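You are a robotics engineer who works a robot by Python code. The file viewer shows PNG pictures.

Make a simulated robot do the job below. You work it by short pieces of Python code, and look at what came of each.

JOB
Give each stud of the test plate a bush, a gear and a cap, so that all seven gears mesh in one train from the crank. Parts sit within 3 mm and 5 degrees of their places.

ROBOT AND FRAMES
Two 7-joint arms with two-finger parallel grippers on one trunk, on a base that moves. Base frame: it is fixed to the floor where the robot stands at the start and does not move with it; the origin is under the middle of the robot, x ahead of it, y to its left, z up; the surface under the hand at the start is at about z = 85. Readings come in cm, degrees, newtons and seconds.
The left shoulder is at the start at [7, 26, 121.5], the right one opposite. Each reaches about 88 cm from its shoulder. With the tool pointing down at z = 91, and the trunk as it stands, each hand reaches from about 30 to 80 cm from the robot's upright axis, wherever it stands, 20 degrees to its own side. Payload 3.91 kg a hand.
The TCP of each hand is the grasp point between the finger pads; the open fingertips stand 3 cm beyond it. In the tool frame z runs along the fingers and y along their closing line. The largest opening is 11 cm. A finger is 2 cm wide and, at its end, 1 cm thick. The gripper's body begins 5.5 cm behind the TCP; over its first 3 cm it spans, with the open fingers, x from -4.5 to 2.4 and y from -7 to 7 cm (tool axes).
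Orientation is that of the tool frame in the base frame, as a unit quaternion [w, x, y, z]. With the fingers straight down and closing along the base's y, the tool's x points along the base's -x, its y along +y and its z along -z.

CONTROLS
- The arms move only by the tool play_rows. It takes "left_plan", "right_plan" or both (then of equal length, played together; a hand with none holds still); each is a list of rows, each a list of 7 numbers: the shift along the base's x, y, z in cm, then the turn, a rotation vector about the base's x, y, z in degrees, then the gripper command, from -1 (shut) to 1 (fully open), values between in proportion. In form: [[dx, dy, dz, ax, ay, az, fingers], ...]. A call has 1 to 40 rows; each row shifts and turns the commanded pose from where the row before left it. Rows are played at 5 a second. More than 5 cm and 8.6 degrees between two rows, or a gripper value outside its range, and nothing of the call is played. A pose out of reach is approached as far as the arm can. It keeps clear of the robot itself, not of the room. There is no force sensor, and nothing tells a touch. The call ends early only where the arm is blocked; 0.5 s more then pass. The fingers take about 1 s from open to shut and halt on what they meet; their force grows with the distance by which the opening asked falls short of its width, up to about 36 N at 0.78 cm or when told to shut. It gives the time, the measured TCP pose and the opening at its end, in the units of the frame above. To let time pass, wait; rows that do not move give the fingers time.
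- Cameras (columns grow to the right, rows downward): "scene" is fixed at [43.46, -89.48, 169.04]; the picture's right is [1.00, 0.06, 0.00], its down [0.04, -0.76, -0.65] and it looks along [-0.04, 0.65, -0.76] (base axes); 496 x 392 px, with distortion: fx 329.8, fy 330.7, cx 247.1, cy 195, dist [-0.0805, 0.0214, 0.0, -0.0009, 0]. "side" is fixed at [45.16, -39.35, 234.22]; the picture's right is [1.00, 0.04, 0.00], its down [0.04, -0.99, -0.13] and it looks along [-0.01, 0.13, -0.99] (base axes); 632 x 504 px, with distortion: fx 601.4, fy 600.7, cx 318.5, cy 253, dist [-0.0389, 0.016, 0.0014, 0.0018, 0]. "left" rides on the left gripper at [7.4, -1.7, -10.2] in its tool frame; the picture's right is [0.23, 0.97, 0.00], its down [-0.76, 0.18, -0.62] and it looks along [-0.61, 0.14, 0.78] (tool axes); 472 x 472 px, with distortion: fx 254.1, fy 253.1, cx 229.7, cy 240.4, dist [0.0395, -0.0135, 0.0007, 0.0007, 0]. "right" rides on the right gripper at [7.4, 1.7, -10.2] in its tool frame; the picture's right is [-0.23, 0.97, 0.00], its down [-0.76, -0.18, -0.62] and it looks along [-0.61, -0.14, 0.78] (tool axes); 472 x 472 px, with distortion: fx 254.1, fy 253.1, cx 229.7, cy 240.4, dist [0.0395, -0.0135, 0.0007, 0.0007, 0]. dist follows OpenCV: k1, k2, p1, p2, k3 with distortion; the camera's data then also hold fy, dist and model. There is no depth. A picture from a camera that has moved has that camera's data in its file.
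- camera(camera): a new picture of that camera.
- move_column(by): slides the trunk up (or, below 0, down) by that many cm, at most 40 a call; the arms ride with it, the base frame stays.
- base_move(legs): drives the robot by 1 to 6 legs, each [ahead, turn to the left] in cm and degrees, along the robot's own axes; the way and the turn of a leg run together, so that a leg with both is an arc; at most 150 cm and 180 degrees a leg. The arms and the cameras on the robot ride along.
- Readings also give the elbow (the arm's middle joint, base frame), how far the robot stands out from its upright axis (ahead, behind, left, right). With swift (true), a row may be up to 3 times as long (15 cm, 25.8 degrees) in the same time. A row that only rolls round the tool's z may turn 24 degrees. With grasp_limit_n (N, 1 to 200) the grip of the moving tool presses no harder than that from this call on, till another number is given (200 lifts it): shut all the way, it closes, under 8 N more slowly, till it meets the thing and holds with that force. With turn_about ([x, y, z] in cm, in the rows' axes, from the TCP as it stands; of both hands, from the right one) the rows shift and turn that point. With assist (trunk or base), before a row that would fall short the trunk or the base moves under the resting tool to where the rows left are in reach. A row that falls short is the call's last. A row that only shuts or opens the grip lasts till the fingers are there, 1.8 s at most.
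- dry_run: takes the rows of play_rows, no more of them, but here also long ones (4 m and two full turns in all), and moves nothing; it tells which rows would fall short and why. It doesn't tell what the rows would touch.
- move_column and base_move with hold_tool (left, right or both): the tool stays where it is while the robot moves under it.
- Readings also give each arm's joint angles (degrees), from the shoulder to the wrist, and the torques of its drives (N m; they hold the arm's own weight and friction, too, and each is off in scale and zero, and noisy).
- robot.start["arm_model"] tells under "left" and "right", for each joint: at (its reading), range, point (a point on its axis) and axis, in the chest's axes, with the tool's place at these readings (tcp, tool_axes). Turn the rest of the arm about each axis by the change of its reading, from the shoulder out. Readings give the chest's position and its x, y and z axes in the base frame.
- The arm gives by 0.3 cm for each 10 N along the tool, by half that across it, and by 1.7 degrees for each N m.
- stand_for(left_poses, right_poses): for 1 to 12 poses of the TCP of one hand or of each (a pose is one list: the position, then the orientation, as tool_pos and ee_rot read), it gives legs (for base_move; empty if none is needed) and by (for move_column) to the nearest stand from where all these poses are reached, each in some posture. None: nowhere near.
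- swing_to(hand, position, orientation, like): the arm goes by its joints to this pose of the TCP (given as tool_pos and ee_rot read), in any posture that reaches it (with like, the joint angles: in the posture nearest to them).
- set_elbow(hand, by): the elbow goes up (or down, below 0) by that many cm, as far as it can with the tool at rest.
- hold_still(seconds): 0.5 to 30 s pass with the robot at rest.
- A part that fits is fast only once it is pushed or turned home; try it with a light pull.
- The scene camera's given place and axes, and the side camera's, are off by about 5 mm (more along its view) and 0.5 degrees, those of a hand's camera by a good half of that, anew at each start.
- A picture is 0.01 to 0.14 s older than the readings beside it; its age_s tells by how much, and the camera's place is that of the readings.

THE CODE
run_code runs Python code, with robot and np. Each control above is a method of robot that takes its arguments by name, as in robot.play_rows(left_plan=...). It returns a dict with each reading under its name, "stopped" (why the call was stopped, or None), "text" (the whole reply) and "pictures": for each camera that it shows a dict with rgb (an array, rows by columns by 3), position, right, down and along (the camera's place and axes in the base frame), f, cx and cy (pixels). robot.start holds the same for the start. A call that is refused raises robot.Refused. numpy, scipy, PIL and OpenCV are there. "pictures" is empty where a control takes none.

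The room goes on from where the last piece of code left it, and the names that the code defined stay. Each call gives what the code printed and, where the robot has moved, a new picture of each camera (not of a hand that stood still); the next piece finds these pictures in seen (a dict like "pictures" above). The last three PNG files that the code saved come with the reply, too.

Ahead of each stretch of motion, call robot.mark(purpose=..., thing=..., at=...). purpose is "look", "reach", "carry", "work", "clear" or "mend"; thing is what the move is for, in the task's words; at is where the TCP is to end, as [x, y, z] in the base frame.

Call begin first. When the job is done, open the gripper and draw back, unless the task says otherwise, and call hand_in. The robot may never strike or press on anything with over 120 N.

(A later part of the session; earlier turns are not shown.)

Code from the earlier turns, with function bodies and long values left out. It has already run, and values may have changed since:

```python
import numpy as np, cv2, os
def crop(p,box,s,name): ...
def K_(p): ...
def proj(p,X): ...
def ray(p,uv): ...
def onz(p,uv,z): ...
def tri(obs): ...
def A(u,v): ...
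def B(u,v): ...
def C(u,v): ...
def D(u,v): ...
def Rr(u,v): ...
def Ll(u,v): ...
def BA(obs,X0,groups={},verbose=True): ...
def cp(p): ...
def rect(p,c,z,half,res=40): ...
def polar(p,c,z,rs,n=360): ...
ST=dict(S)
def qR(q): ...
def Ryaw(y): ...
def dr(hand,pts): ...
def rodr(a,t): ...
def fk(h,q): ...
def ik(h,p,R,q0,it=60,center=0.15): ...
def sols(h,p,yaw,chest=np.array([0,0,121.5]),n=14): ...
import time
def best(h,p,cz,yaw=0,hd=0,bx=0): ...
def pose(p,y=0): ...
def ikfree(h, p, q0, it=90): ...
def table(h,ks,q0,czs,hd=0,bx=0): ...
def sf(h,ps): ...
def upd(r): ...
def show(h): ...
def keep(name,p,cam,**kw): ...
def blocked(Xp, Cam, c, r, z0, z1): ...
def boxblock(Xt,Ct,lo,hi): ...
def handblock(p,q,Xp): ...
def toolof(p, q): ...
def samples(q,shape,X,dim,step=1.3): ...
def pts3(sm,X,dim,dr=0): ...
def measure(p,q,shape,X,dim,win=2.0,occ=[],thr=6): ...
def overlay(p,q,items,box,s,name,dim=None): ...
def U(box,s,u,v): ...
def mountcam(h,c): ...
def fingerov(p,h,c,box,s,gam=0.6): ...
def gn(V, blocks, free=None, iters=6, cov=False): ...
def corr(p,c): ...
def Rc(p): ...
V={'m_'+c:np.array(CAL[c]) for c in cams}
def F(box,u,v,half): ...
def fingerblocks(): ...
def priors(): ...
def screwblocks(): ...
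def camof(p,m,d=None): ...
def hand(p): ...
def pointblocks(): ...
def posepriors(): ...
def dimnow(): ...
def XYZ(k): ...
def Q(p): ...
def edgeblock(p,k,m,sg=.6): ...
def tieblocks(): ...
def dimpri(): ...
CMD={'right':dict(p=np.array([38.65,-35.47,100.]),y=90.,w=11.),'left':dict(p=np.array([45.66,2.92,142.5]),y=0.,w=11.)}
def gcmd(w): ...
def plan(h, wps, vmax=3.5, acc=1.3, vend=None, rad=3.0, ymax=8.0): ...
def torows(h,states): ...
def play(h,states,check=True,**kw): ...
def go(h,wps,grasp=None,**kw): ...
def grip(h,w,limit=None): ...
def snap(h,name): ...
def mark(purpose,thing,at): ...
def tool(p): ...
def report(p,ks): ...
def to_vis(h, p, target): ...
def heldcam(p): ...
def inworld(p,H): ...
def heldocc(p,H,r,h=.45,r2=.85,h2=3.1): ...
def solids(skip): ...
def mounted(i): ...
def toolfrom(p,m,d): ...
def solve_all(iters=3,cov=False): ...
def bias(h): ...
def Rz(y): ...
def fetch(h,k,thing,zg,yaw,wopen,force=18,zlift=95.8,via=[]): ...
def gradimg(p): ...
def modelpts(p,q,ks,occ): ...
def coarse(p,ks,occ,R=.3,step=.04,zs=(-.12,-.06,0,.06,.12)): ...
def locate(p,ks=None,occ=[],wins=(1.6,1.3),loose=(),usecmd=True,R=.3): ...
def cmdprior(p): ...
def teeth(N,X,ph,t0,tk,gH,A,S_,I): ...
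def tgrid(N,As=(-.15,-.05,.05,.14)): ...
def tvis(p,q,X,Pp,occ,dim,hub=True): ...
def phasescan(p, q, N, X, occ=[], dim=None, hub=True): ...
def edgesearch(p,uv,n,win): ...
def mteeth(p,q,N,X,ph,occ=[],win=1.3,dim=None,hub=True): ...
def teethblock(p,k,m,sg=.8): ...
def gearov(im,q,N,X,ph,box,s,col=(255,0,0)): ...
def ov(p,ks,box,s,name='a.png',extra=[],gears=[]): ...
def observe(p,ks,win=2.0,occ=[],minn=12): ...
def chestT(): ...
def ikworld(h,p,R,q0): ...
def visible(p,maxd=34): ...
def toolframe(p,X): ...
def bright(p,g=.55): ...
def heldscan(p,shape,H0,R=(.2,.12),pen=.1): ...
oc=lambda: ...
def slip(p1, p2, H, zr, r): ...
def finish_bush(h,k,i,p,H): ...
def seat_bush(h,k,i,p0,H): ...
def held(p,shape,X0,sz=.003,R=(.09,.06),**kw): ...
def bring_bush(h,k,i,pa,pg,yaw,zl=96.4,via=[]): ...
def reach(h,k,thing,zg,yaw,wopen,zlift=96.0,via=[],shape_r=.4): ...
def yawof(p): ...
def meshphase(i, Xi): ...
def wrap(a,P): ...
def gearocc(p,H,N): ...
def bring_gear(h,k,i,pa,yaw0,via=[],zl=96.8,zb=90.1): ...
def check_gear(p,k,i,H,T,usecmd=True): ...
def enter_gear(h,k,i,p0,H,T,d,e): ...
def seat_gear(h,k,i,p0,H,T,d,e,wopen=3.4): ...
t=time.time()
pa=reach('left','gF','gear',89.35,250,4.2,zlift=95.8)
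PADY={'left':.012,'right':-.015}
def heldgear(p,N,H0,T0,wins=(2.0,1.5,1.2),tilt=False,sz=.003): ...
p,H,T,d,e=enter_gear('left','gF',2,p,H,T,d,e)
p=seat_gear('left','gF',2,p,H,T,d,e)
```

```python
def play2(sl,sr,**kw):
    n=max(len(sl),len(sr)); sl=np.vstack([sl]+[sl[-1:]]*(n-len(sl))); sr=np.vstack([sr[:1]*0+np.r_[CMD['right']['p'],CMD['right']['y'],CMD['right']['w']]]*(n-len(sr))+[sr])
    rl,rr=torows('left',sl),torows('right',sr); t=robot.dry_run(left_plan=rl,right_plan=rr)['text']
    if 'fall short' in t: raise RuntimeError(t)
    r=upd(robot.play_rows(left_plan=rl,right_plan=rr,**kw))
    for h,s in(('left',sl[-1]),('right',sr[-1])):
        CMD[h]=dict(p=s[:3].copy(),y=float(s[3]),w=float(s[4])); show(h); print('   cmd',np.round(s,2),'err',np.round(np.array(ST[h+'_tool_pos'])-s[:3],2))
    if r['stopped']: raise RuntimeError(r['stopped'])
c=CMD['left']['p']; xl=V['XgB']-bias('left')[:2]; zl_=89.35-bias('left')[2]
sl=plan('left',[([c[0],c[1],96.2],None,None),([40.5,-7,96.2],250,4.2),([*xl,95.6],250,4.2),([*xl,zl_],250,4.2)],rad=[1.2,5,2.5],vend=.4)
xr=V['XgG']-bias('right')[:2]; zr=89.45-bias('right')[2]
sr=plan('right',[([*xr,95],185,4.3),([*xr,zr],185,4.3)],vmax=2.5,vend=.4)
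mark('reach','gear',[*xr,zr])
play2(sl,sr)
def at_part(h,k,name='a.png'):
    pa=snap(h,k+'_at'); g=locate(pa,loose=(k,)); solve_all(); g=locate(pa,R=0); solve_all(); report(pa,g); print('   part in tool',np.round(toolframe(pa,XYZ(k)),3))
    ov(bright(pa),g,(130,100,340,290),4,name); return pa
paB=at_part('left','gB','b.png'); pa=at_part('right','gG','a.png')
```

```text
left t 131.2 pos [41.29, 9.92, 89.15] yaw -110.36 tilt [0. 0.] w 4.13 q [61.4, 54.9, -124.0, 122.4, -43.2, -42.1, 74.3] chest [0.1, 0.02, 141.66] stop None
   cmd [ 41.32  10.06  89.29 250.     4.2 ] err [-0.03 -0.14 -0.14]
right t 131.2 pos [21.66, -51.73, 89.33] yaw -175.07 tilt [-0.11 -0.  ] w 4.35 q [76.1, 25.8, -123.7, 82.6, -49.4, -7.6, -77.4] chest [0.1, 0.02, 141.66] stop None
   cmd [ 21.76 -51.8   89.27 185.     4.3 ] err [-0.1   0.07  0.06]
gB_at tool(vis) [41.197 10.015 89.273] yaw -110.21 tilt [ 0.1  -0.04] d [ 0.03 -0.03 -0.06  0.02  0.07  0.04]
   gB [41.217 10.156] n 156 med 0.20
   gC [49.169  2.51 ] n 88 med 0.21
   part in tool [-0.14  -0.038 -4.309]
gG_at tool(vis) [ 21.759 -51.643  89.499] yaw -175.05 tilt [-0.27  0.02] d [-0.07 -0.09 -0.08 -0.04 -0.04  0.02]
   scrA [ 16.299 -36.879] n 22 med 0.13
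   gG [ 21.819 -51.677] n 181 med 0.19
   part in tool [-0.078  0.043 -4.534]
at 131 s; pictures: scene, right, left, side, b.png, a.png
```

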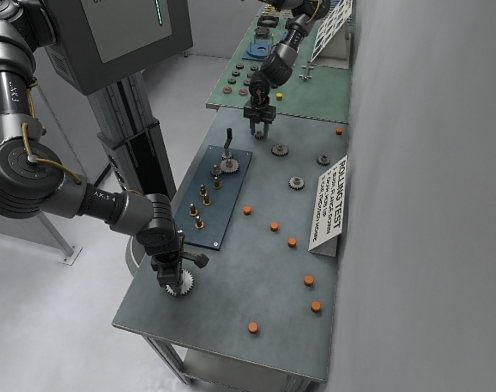

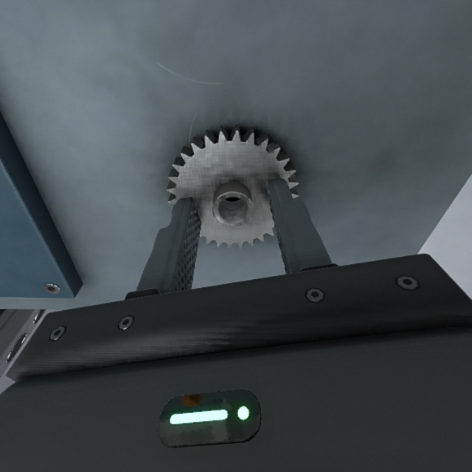

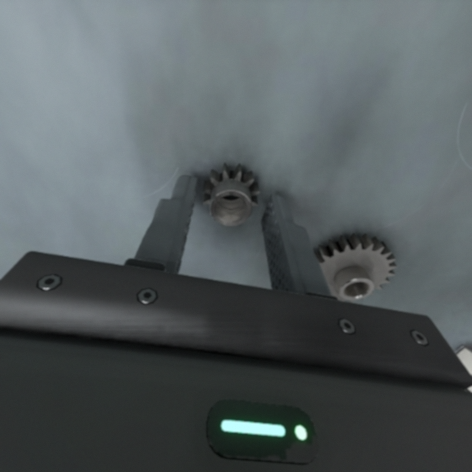

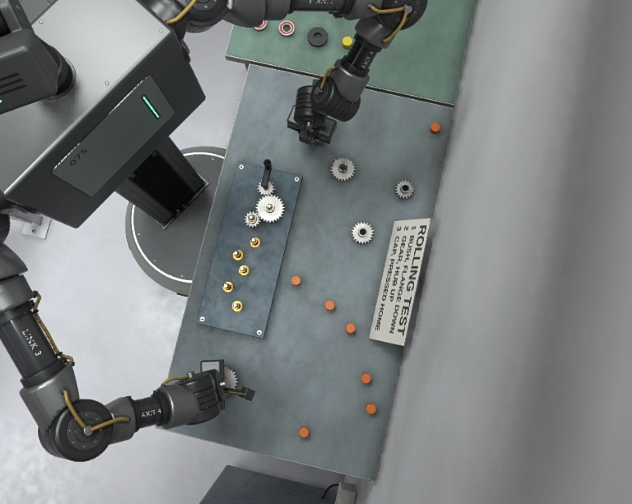

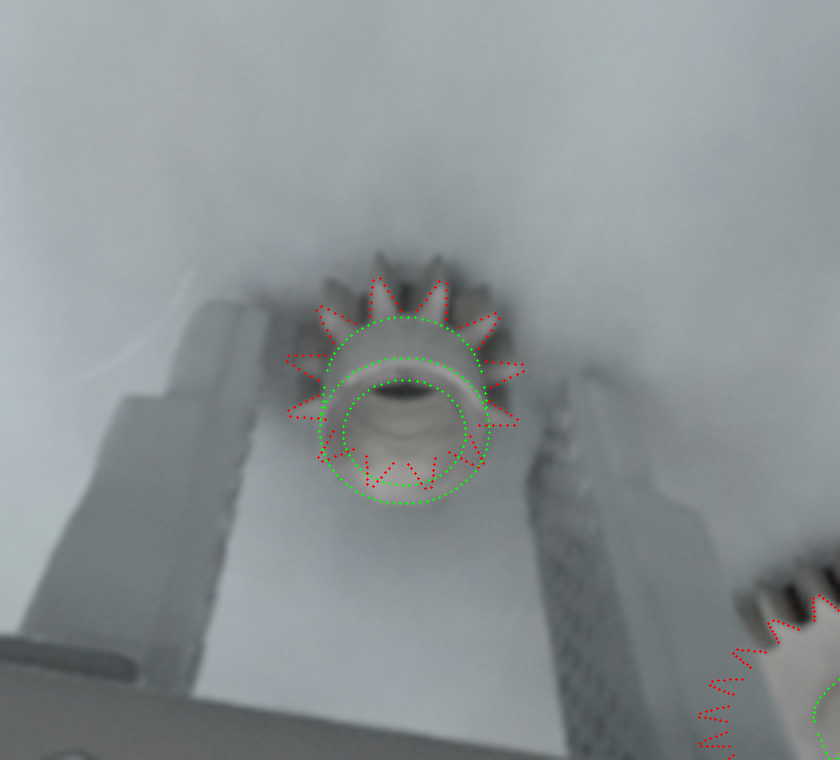

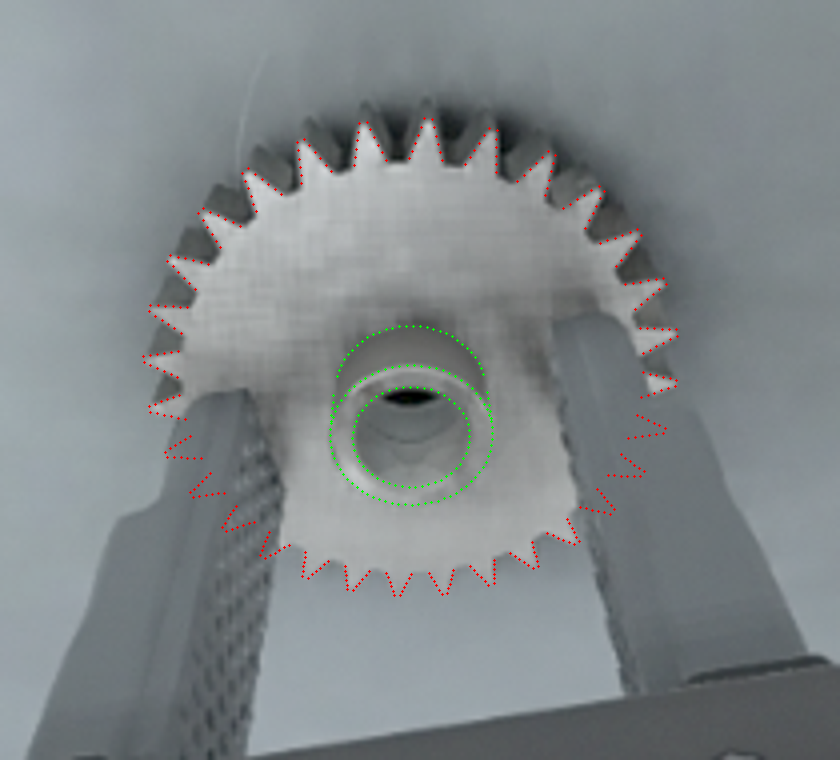

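```python
p,H,T,d,e=bring_gear('right','gG',3,pa,250,zl=96.8)
```

```text
right t 132.6 pos [21.71, -51.78, 89.29] yaw -175.07 tilt [-0.11 -0.  ] w 2.31 q [76.1, 25.7, -123.7, 82.4, -49.3, -7.5, -77.5] chest [0.11, 0.04, 141.66] stop None
   cmd [ 21.76 -51.8   89.27 185.     0.  ] err [-0.05  0.02  0.02] rows 1
  heldgear [ 0.009 -0.019 -4.534] T -184.13 tilt [ 0. -0.] n 163 med 0.19
right t 136.1 pos [28.18, -17.55, 94.34] yaw -105.53 tilt [-0.09 -0.07] w 2.31 q [74.8, -13.6, -119.4, 94.9, -65.5, -16.8, -96.1] chest [0.08, -0.05, 141.91] stop None
   cmd [ 28.14 -17.62  94.43 254.4    0.  ] err [ 0.04  0.07 -0.09] rows 15
  heldgear [ 0.009 -0.022 -4.534] T -184.16 tilt [ 0. -0.] n 162 med 0.12
gG_over tool(vis) [ 28.104 -17.499  94.447] yaw -105.50 tilt [-0.07  0.03] d [-0.09 -0.1   0.14  0.13  0.04  0.03]
   s2 [ 27.239 -11.954] n 31 med 0.31
   c1 [ 38.712 -26.438] n 55 med 0.13
   m5 [ 25.807 -24.495] n 34 med 0.31
   gA_m [31.512 -8.996] n 58 med 0.65
   gF_m [ 27.251 -11.979] n 127 med 0.40
gear base [ 28.076 -17.499  89.913] diff [0.081 0.011] phase err -0.16 deg = -0.010 cm teeth obs ['tgA_m', 'tgF_m']
at 136 s; pictures: scene, right, side, a.png
```

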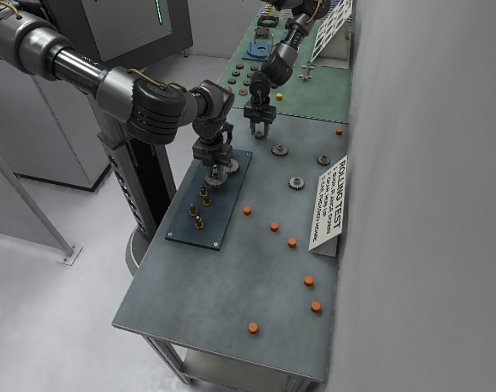

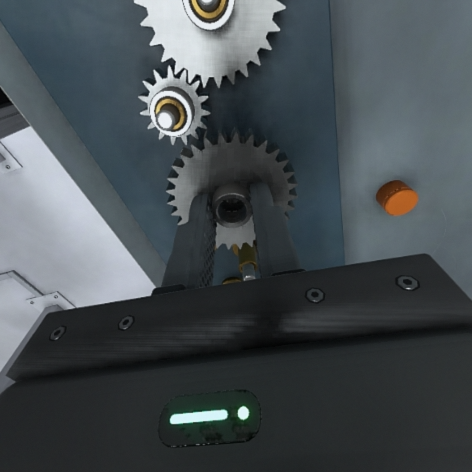

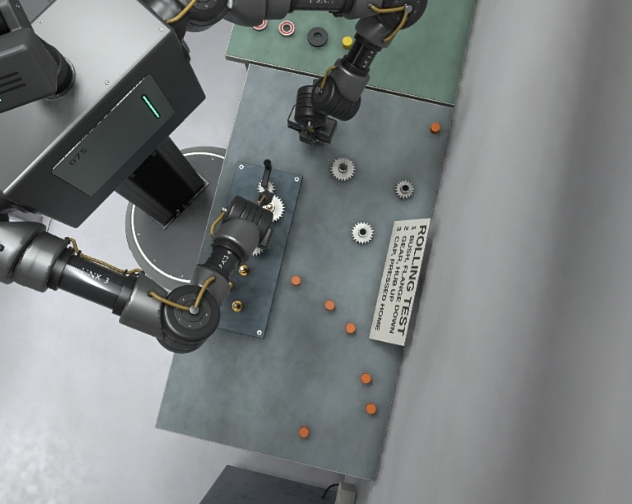

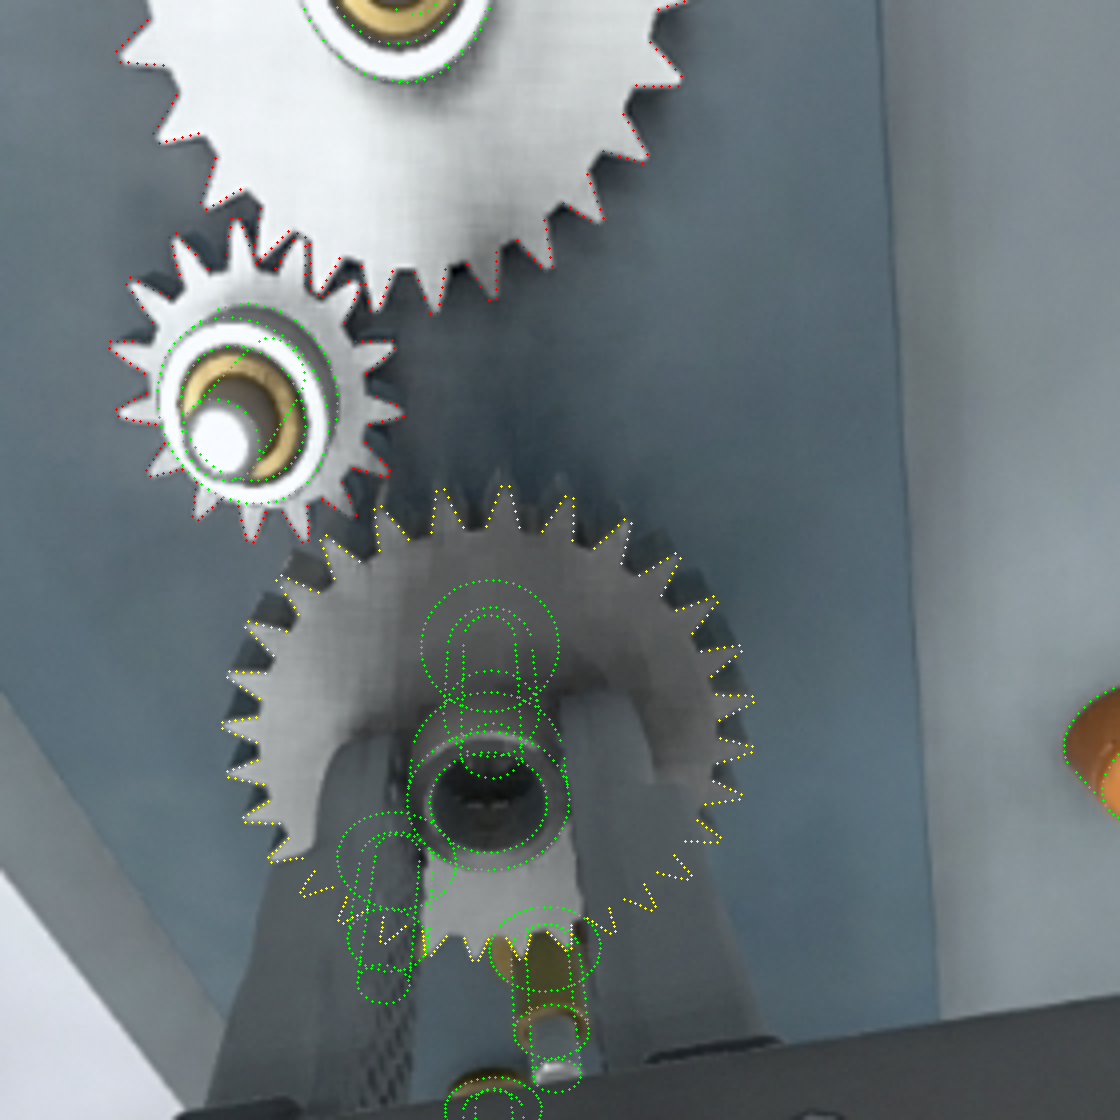

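```python
p,H,T,d,e=enter_gear('right','gG',3,p,H,T,d,e)
assert abs(np.radians(e)*30*.125)<.08
p=seat_gear('right','gG',3,p,H,T,d,e)
```

```text
right t 137.7 pos [28.27, -17.67, 93.06] yaw -105.53 tilt [-0.09 -0.07] w 2.31 q [73.5, -13.7, -120.5, 92.9, -64.4, -17.2, -97.7] chest [0.09, -0.07, 141.91] stop None
   cmd [ 28.21 -17.61  93.22 254.24   0.  ] err [ 0.06 -0.06 -0.16] rows 6
  heldgear [ 4.000e-03 -2.200e-02 -4.534e+00] T -184.15 tilt [ 0. -0.] n 163 med 0.17
gG_in tool(vis) [ 28.16  -17.554  93.249] yaw -105.52 tilt [-0.01 -0.03] d [ 0.05 -0.02  0.02  0.14  0.08  0.05]
   s2 [ 27.235 -11.954] n 35 med 0.38
   c1 [ 38.707 -26.44 ] n 57 med 0.09
   m5 [ 25.805 -24.497] n 43 med 0.18
   gA_m [31.515 -8.99 ] n 54 med 0.40
   gF_m [ 27.244 -11.977] n 140 med 0.38
gear base [ 28.137 -17.554  88.715] diff [0.019 0.065] phase err -0.10 deg = -0.006 cm teeth obs ['tgA_m', 'tgF_m']
  in: lag 0.02 shift [-0.005 -0.     0.   ]
right t 139.1 pos [28.25, -17.64, 91.45] yaw -106.10 tilt [-0.25 -0.05] w 2.31 q [69.7, -12.6, -118.6, 89.9, -66.1, -19.6, -100.8] chest [0.12, 0.01, 141.68] stop None
   cmd [ 28.22 -17.58  91.49 254.15   0.  ] err [ 0.03 -0.06 -0.04] rows 6
  heldgear [ 1.000e-03 -2.300e-02 -4.534e+00] T -184.18 tilt [ 0. -0.] n 162 med 0.13
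gG_home tool(vis) [ 28.134 -17.526  91.477] yaw -106.03 tilt [-0.07 -0.04] d [-0.05  0.1  -0.01  0.12  0.05 -0.02]
   s2 [ 27.24  -11.949] n 36 med 0.32
   s3 [ 28.145 -17.49 ] n 45 med 0.46
   c1 [ 38.706 -26.439] n 60 med 0.15
   m5 [ 25.805 -24.499] n 41 med 0.27
   m3 [ 28.157 -17.493] n 37 med 0.32
   gA_m [31.52  -8.988] n 47 med 0.19
   gF_m [ 27.249 -11.972] n 156 med 0.50
gear base [ 28.106 -17.524  86.944] diff [0.051 0.031] phase err 0.33 deg = 0.022 cm teeth obs ['tgA_m', 'tgF_m']
  home: lag -0.04 shift [-0.003 -0.001  0.   ]
right t 140.0 pos [28.29, -17.63, 91.44] yaw -106.10 tilt [-0.25 -0.05] w 3.4 q [69.7, -12.6, -118.6, 89.8, -66.0, -19.5, -101.0] chest [0.08, 0.0, 141.68] stop None
   cmd [ 28.22 -17.58  91.49 254.15   3.4 ] err [ 0.07 -0.05 -0.05] rows 1
gG_rel tool(vis) [ 28.177 -17.53   91.455] yaw -106.04 tilt [-0.06 -0.01] d [-0.04  0.09  0.01  0.13  0.06 -0.  ]
   s2 [ 27.239 -11.948] n 38 med 0.29
   s3 [ 28.15 -17.49] n 44 med 0.37
   c1 [ 38.705 -26.439] n 60 med 0.16
   m5 [ 25.807 -24.496] n 47 med 0.30
   m4 [ 24.123 -20.773] n 50 med 0.23
   gA_m [31.522 -8.982] n 52 med 0.23
   gF_m [ 27.25  -11.964] n 143 med 0.33
   gG_m [ 28.126 -17.525] n 146 med 0.28
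  mesh err cm -0.013
at 140 s; pictures: scene, right, side, a.png, b.png
```

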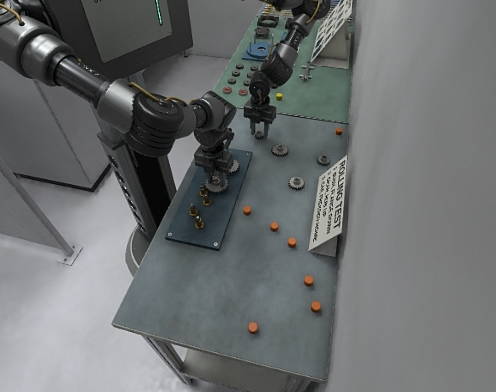

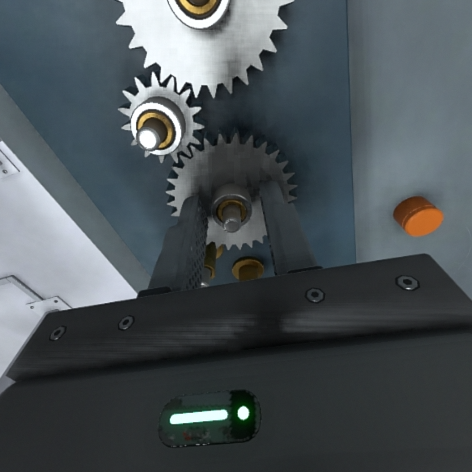

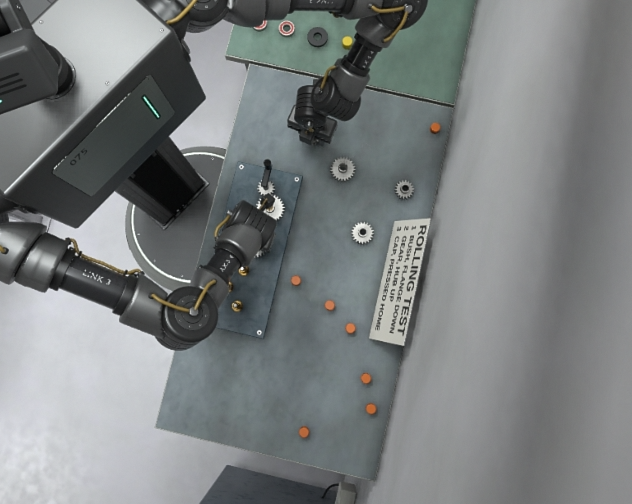

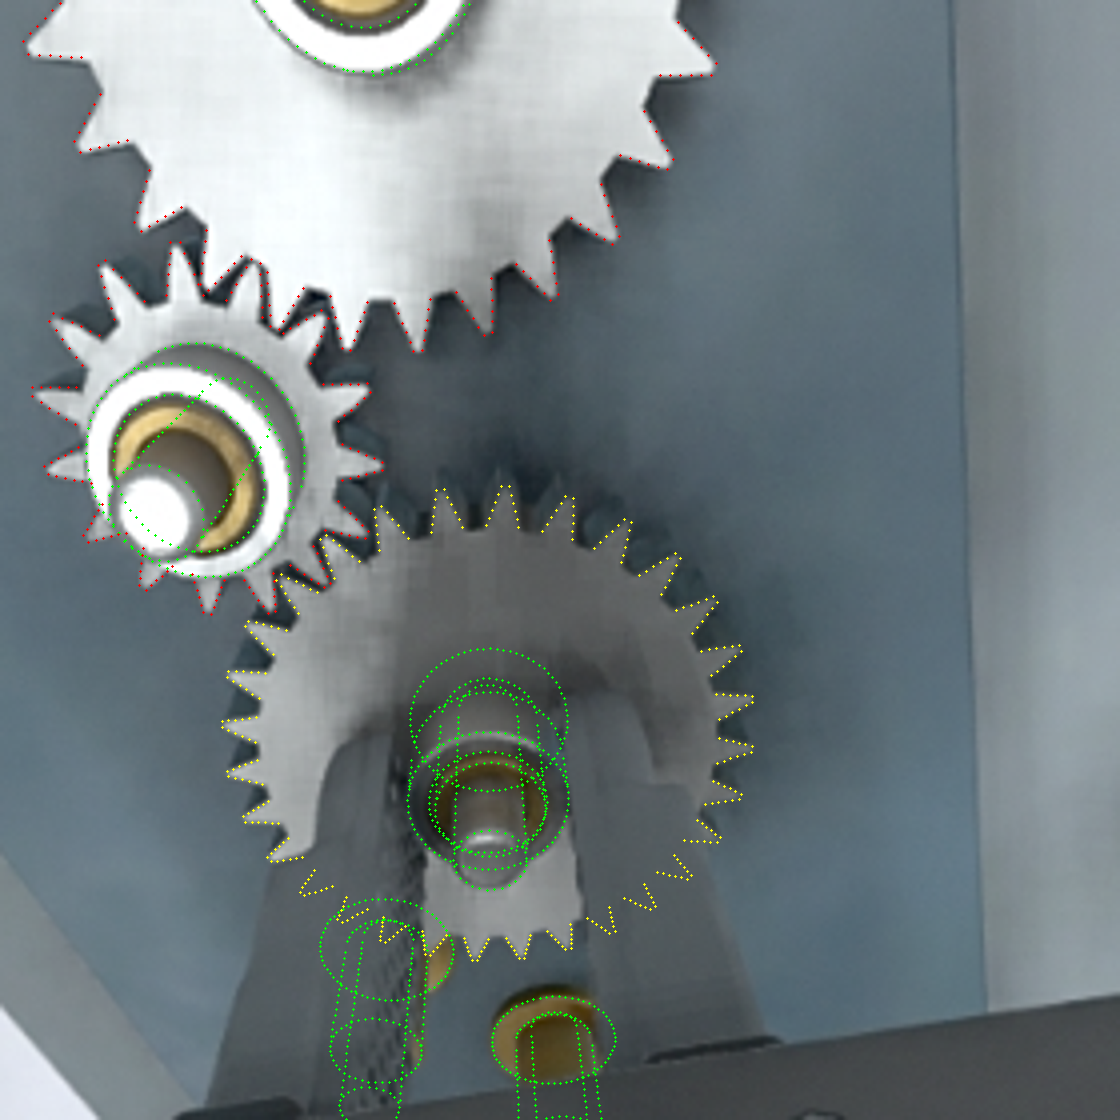

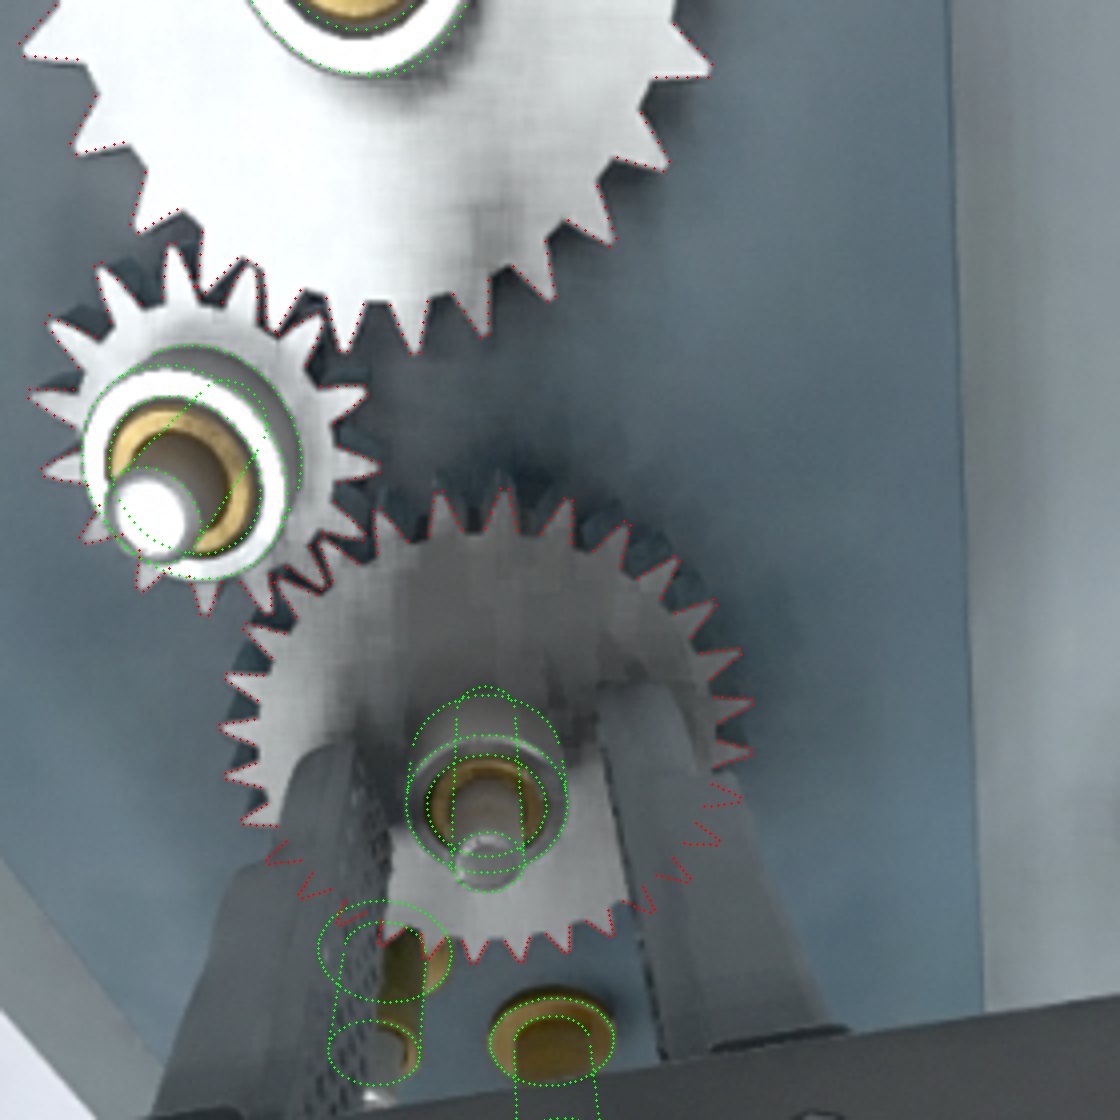

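```python
c=CMD['right']['p']; mark('clear','gear',[14,-53,103])
go('right',[([c[0],c[1],97],None,None),([14,-53,103],120,4.2)],rad=[2.0],ymax=8.4)
paB2=snap('left','gB_at2'); g=locate(paB2); print(np.round(toolframe(paB2,XYZ('gB')),3)); report(paB2,g)
mark('reach','gear',CMD['left']['p'])
p,H,T,d,e=bring_gear('left','gB',4,paB2,250,via=[([40.5,-6,96.5],None)],zl=96.5)
```

```text
right t 144.5 pos [13.85, -53.08, 102.92] yaw 119.74 tilt [0.33 0.34] w 4.19 q [84.0, 46.1, -107.6, 110.6, -70.4, -11.2, -7.0] chest [0.02, -0.07, 141.61] stop None
   cmd [ 14.  -53.  103.  120.    4.2] err [-0.15 -0.08 -0.08] rows 20
[-0.101 -0.078 -4.314]
gB_at2 tool(vis) [41.255 10.059 89.271] yaw -110.18 tilt [ 0.08 -0.14] d [ 0.06 -0.17 -0.    0.04  0.04 -0.03]
   gB [41.223 10.17 ] n 168 med 0.19
   gC [49.17   2.516] n 87 med 0.29
left t 145.7 pos [41.34, 9.86, 89.29] yaw -110.20 tilt [0. 0.] w 2.22 q [61.5, 55.1, -124.0, 122.4, -43.2, -42.0, 74.1] chest [0.02, -0.07, 141.61] stop None
   cmd [ 41.32  10.06  89.29 250.     0.  ] err [ 0.02 -0.2   0.  ] rows 1
  heldgear [-0.072  0.013 -4.314] T -244.12 tilt [0. 0.] n 24 med 0.23
left t 149.4 pos [24.28, -20.94, 94.23] yaw -108.39 tilt [-0.03 -0.16] w 2.22 q [73.8, -6.9, -119.0, 103.4, -67.1, -21.9, 131.9] chest [0.06, -0.1, 141.99] stop None
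   cmd [ 24.2  -20.92  94.35 251.6    0.  ] err [ 0.08 -0.02 -0.12] rows 16
  heldgear [-0.084  0.014 -4.314] T -244.03 tilt [0. 0.] n 15 med 0.23
gB_over tool(vis) [ 24.113 -20.819  94.341] yaw -108.53 tilt [ 0.12 -0.24] d [ 0.07 -0.05 -0.03  0.07  0.1   0.11]
   s3 [ 28.144 -17.496] n 40 med 0.34
   c1 [ 38.703 -26.441] n 53 med 0.10
   m6 [ 22.166 -28.762] n 56 med 0.20
   m4 [ 24.117 -20.787] n 35 med 0.29
   gF_m [ 27.248 -11.96 ] n 41 med 0.36
   gG_m [ 28.126 -17.517] n 130 med 0.29
gear base [ 24.162 -20.762  90.027] diff [-0.045 -0.025] phase err 0.37 deg = 0.010 cm teeth obs ['tgF_m', 'tgG_m']
at 149 s; pictures: scene, right, left, side, a.png
```

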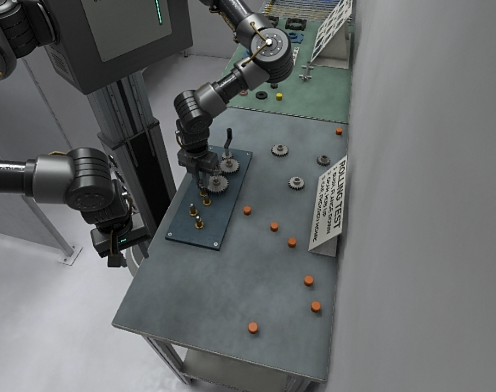

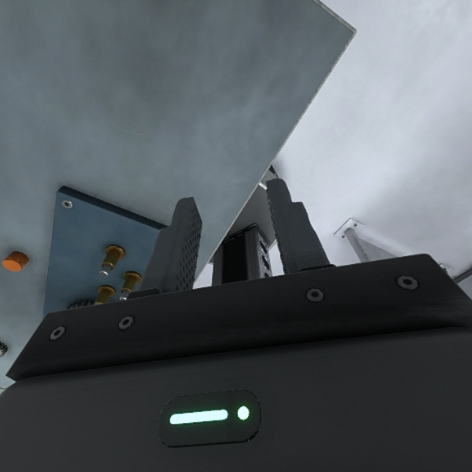

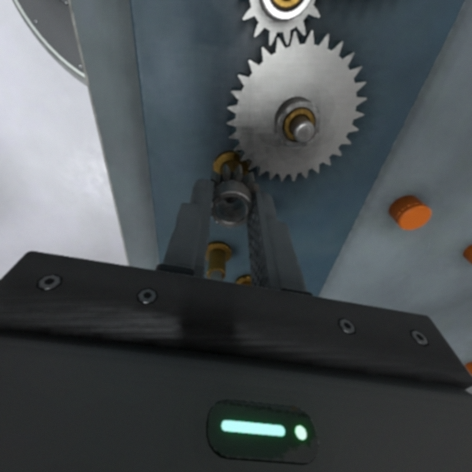

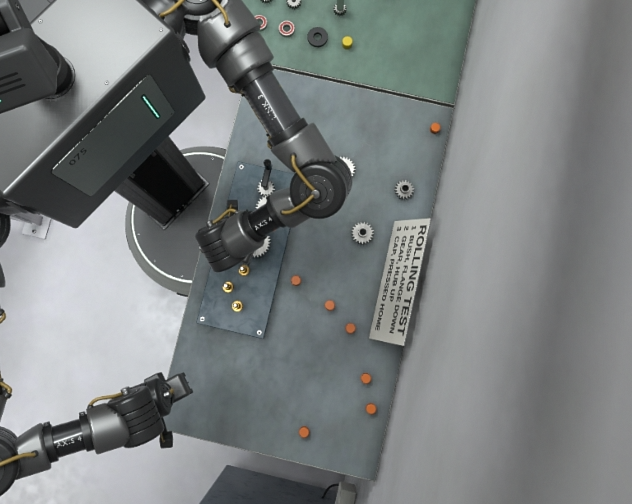

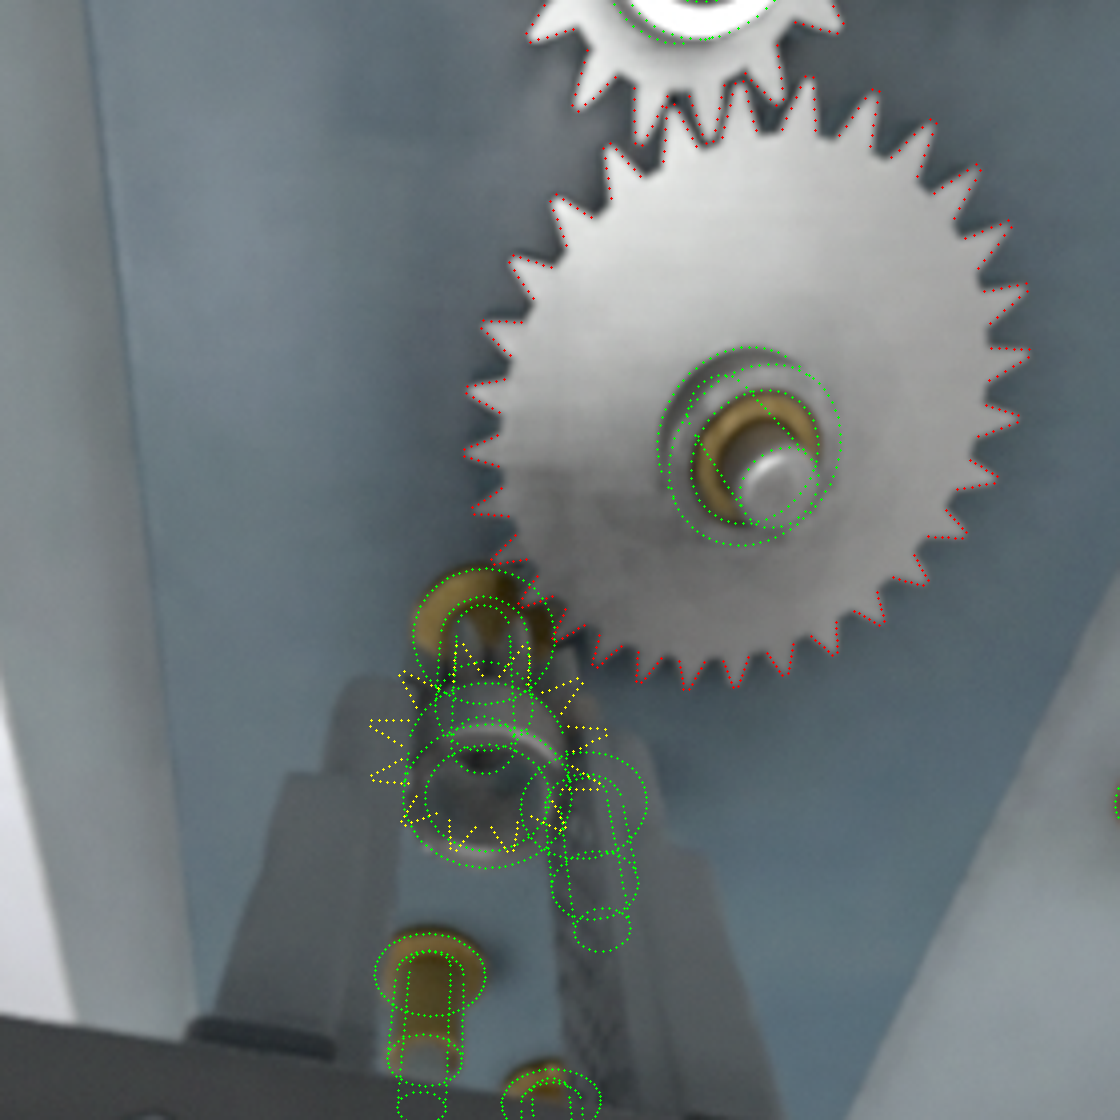

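```python
p,H,T,d,e=enter_gear('left','gB',4,p,H,T,d,e)
assert abs(np.radians(e)*12*.125)<.08
p=seat_gear('left','gB',4,p,H,T,d,e)
pa=reach('left','gE','gear',89.35,250,4.2,zlift=95.8)
os.rename('a.png','c.png')
assert np.linalg.norm(toolframe(pa,XYZ('gE'))[:2])<.35
p,H,T,d,e=bring_gear('left','gE',5,pa,255,zl=96.5)
```

```text
left t 150.9 pos [24.18, -20.91, 92.97] yaw -107.82 tilt [ 0.14 -0.19] w 2.22 q [72.2, -6.9, -119.8, 101.2, -66.1, -22.7, 130.4] chest [0.1, -0.09, 141.99] stop None
   cmd [ 24.16 -20.95  93.03 251.97   0.  ] err [ 0.02  0.04 -0.06] rows 6
  heldgear [-0.102  0.01  -4.314] T -244.54 tilt [0. 0.] n 15 med 0.32
gB_in tool(vis) [ 24.113 -20.859  93.036] yaw -108.02 tilt [ 0.1  -0.21] d [ 0.01 -0.01  0.06  0.04  0.08  0.  ]
   s3 [ 28.144 -17.5  ] n 41 med 0.31
   c1 [ 38.702 -26.441] n 54 med 0.13
   m6 [ 22.167 -28.763] n 47 med 0.25
   m4 [ 24.115 -20.785] n 15 med 0.08
   gF_m [ 27.248 -11.955] n 39 med 0.44
   gG_m [ 28.125 -17.513] n 135 med 0.23
gear base [ 24.163 -20.782  88.721] diff [-0.048 -0.004] phase err 0.35 deg = 0.009 cm teeth obs ['tgF_m', 'tgG_m']
  in: lag 0.02 shift [-0.018 -0.004 -0.   ]
left t 152.4 pos [24.21, -21.0, 91.3] yaw -107.41 tilt [ 0.07 -0.09] w 2.22 q [70.2, -6.9, -120.7, 98.3, -64.6, -23.5, 128.2] chest [0.08, -0.07, 141.99] stop None
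   cmd [ 24.13 -20.95  91.31 252.32   0.  ] err [ 0.08 -0.05 -0.01] rows 6
  heldgear [-0.094  0.008 -4.314] T -244.67 tilt [ 0. -0.] n 22 med 0.19
gB_home tool(vis) [ 24.088 -20.916  91.336] yaw -107.52 tilt [ 0.19 -0.11] d [-0.07  0.01 -0.14  0.1   0.07  0.15]
   s3 [ 28.145 -17.505] n 42 med 0.39
   s4 [ 24.1   -20.798] n 40 med 0.37
   c1 [ 38.702 -26.441] n 57 med 0.18
   m5 [ 25.801 -24.502] n 18 med 0.15
   m4 [ 24.127 -20.782] n 35 med 0.33
   gF_m [ 27.247 -11.956] n 38 med 0.43
   gG_m [ 28.125 -17.514] n 146 med 0.21
gear base [ 24.138 -20.836  87.022] diff [-0.01   0.055] phase err -0.01 deg = -0.000 cm teeth obs ['tgF_m', 'tgG_m']
  home: lag 0.02 shift [ 0.007 -0.003  0.   ]
left t 153.2 pos [24.21, -21.02, 91.29] yaw -107.41 tilt [ 0.07 -0.09] w 3.43 q [70.2, -6.9, -120.7, 98.3, -64.6, -23.5, 128.2] chest [0.08, -0.08, 141.99] stop None
   cmd [ 24.13 -20.95  91.31 252.32   3.4 ] err [ 0.08 -0.07 -0.02] rows 1
gB_rel tool(vis) [ 24.093 -20.935  91.317] yaw -107.53 tilt [ 0.17 -0.13] d [-0.06 -0.01 -0.14  0.08  0.05  0.14]
   s3 [ 28.145 -17.5  ] n 43 med 0.24
   s4 [ 24.1 -20.8] n 44 med 0.22
   s5 [ 25.826 -24.536] n 12 med 0.36
   c1 [ 38.703 -26.441] n 57 med 0.17
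   m5 [ 25.802 -24.504] n 65 med 0.11
   gF_m [ 27.249 -11.957] n 38 med 0.50
   gG_m [ 28.128 -17.513] n 144 med 0.22
   gB_m [ 24.153 -20.818] n 117 med 0.18
  mesh err cm 0.029
left t 156.5 pos [54.72, -13.77, 89.21] yaw -109.95 tilt [-0.07  0.09] w 4.26 q [75.3, 25.2, -122.3, 80.7, -50.1, -7.2, 77.2] chest [0.03, -0.17, 141.72] stop None
   cmd [ 54.77 -13.83  89.3  250.     4.2 ] err [-0.05  0.06 -0.09] rows 14
gE_at tool(vis) [ 54.617 -13.74   89.28 ] yaw -109.95 tilt [-0.24  0.11] d [-0.06  0.01 -0.02  0.01 -0.02 -0.01]
   gE [ 54.671 -13.76 ] n 156 med 0.15
   part in tool [ 2.000e-03  7.800e-02 -4.343e+00]
left t 157.8 pos [54.76, -13.81, 89.22] yaw -109.95 tilt [-0.07  0.09] w 2.31 q [75.3, 25.1, -122.3, 80.6, -50.1, -7.1, 77.2] chest [0.05, -0.18, 141.72] stop None
   cmd [ 54.77 -13.83  89.3  250.     0.  ] err [-0.01  0.02 -0.08] rows 1
  heldgear [-0.01   0.009 -4.343] T -253.15 tilt [-0. -0.] n 75 med 0.15
left t 161.1 pos [25.85, -24.53, 94.26] yaw -112.43 tilt [-0.22  0.13] w 2.3 q [73.3, -6.8, -115.1, 95.0, -68.3, -18.2, 119.9] chest [0.03, -0.2, 141.77] stop None
   cmd [ 25.9  -24.58  94.4  247.68   0.  ] err [-0.05  0.05 -0.14] rows 14
  heldgear [-0.012  0.008 -4.343] T -253.24 tilt [-0. -0.] n 88 med 0.15
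gE_over tool(vis) [ 25.825 -24.432  94.351] yaw -112.50 tilt [-0.28  0.04] d [ 0.09 -0.16 -0.   -0.03 -0.04  0.04]
   s3 [ 28.143 -17.499] n 18 med 0.18
   s4 [ 24.094 -20.803] n 31 med 0.20
   c1 [ 38.704 -26.446] n 58 med 0.10
   m7 [ 24.729 -33.385] n 60 med 0.24
   gG_m [ 28.13  -17.519] n 138 med 0.68
   gB_m [ 24.134 -20.861] n 134 med 0.23
gear base [ 25.815 -24.421  90.008] diff [-0.016 -0.087] phase err 0.99 deg = 0.045 cm teeth obs ['tgG_m', 'tgB_m']
at 161 s; pictures: scene, left, side, b.png, c.png, a.png
```

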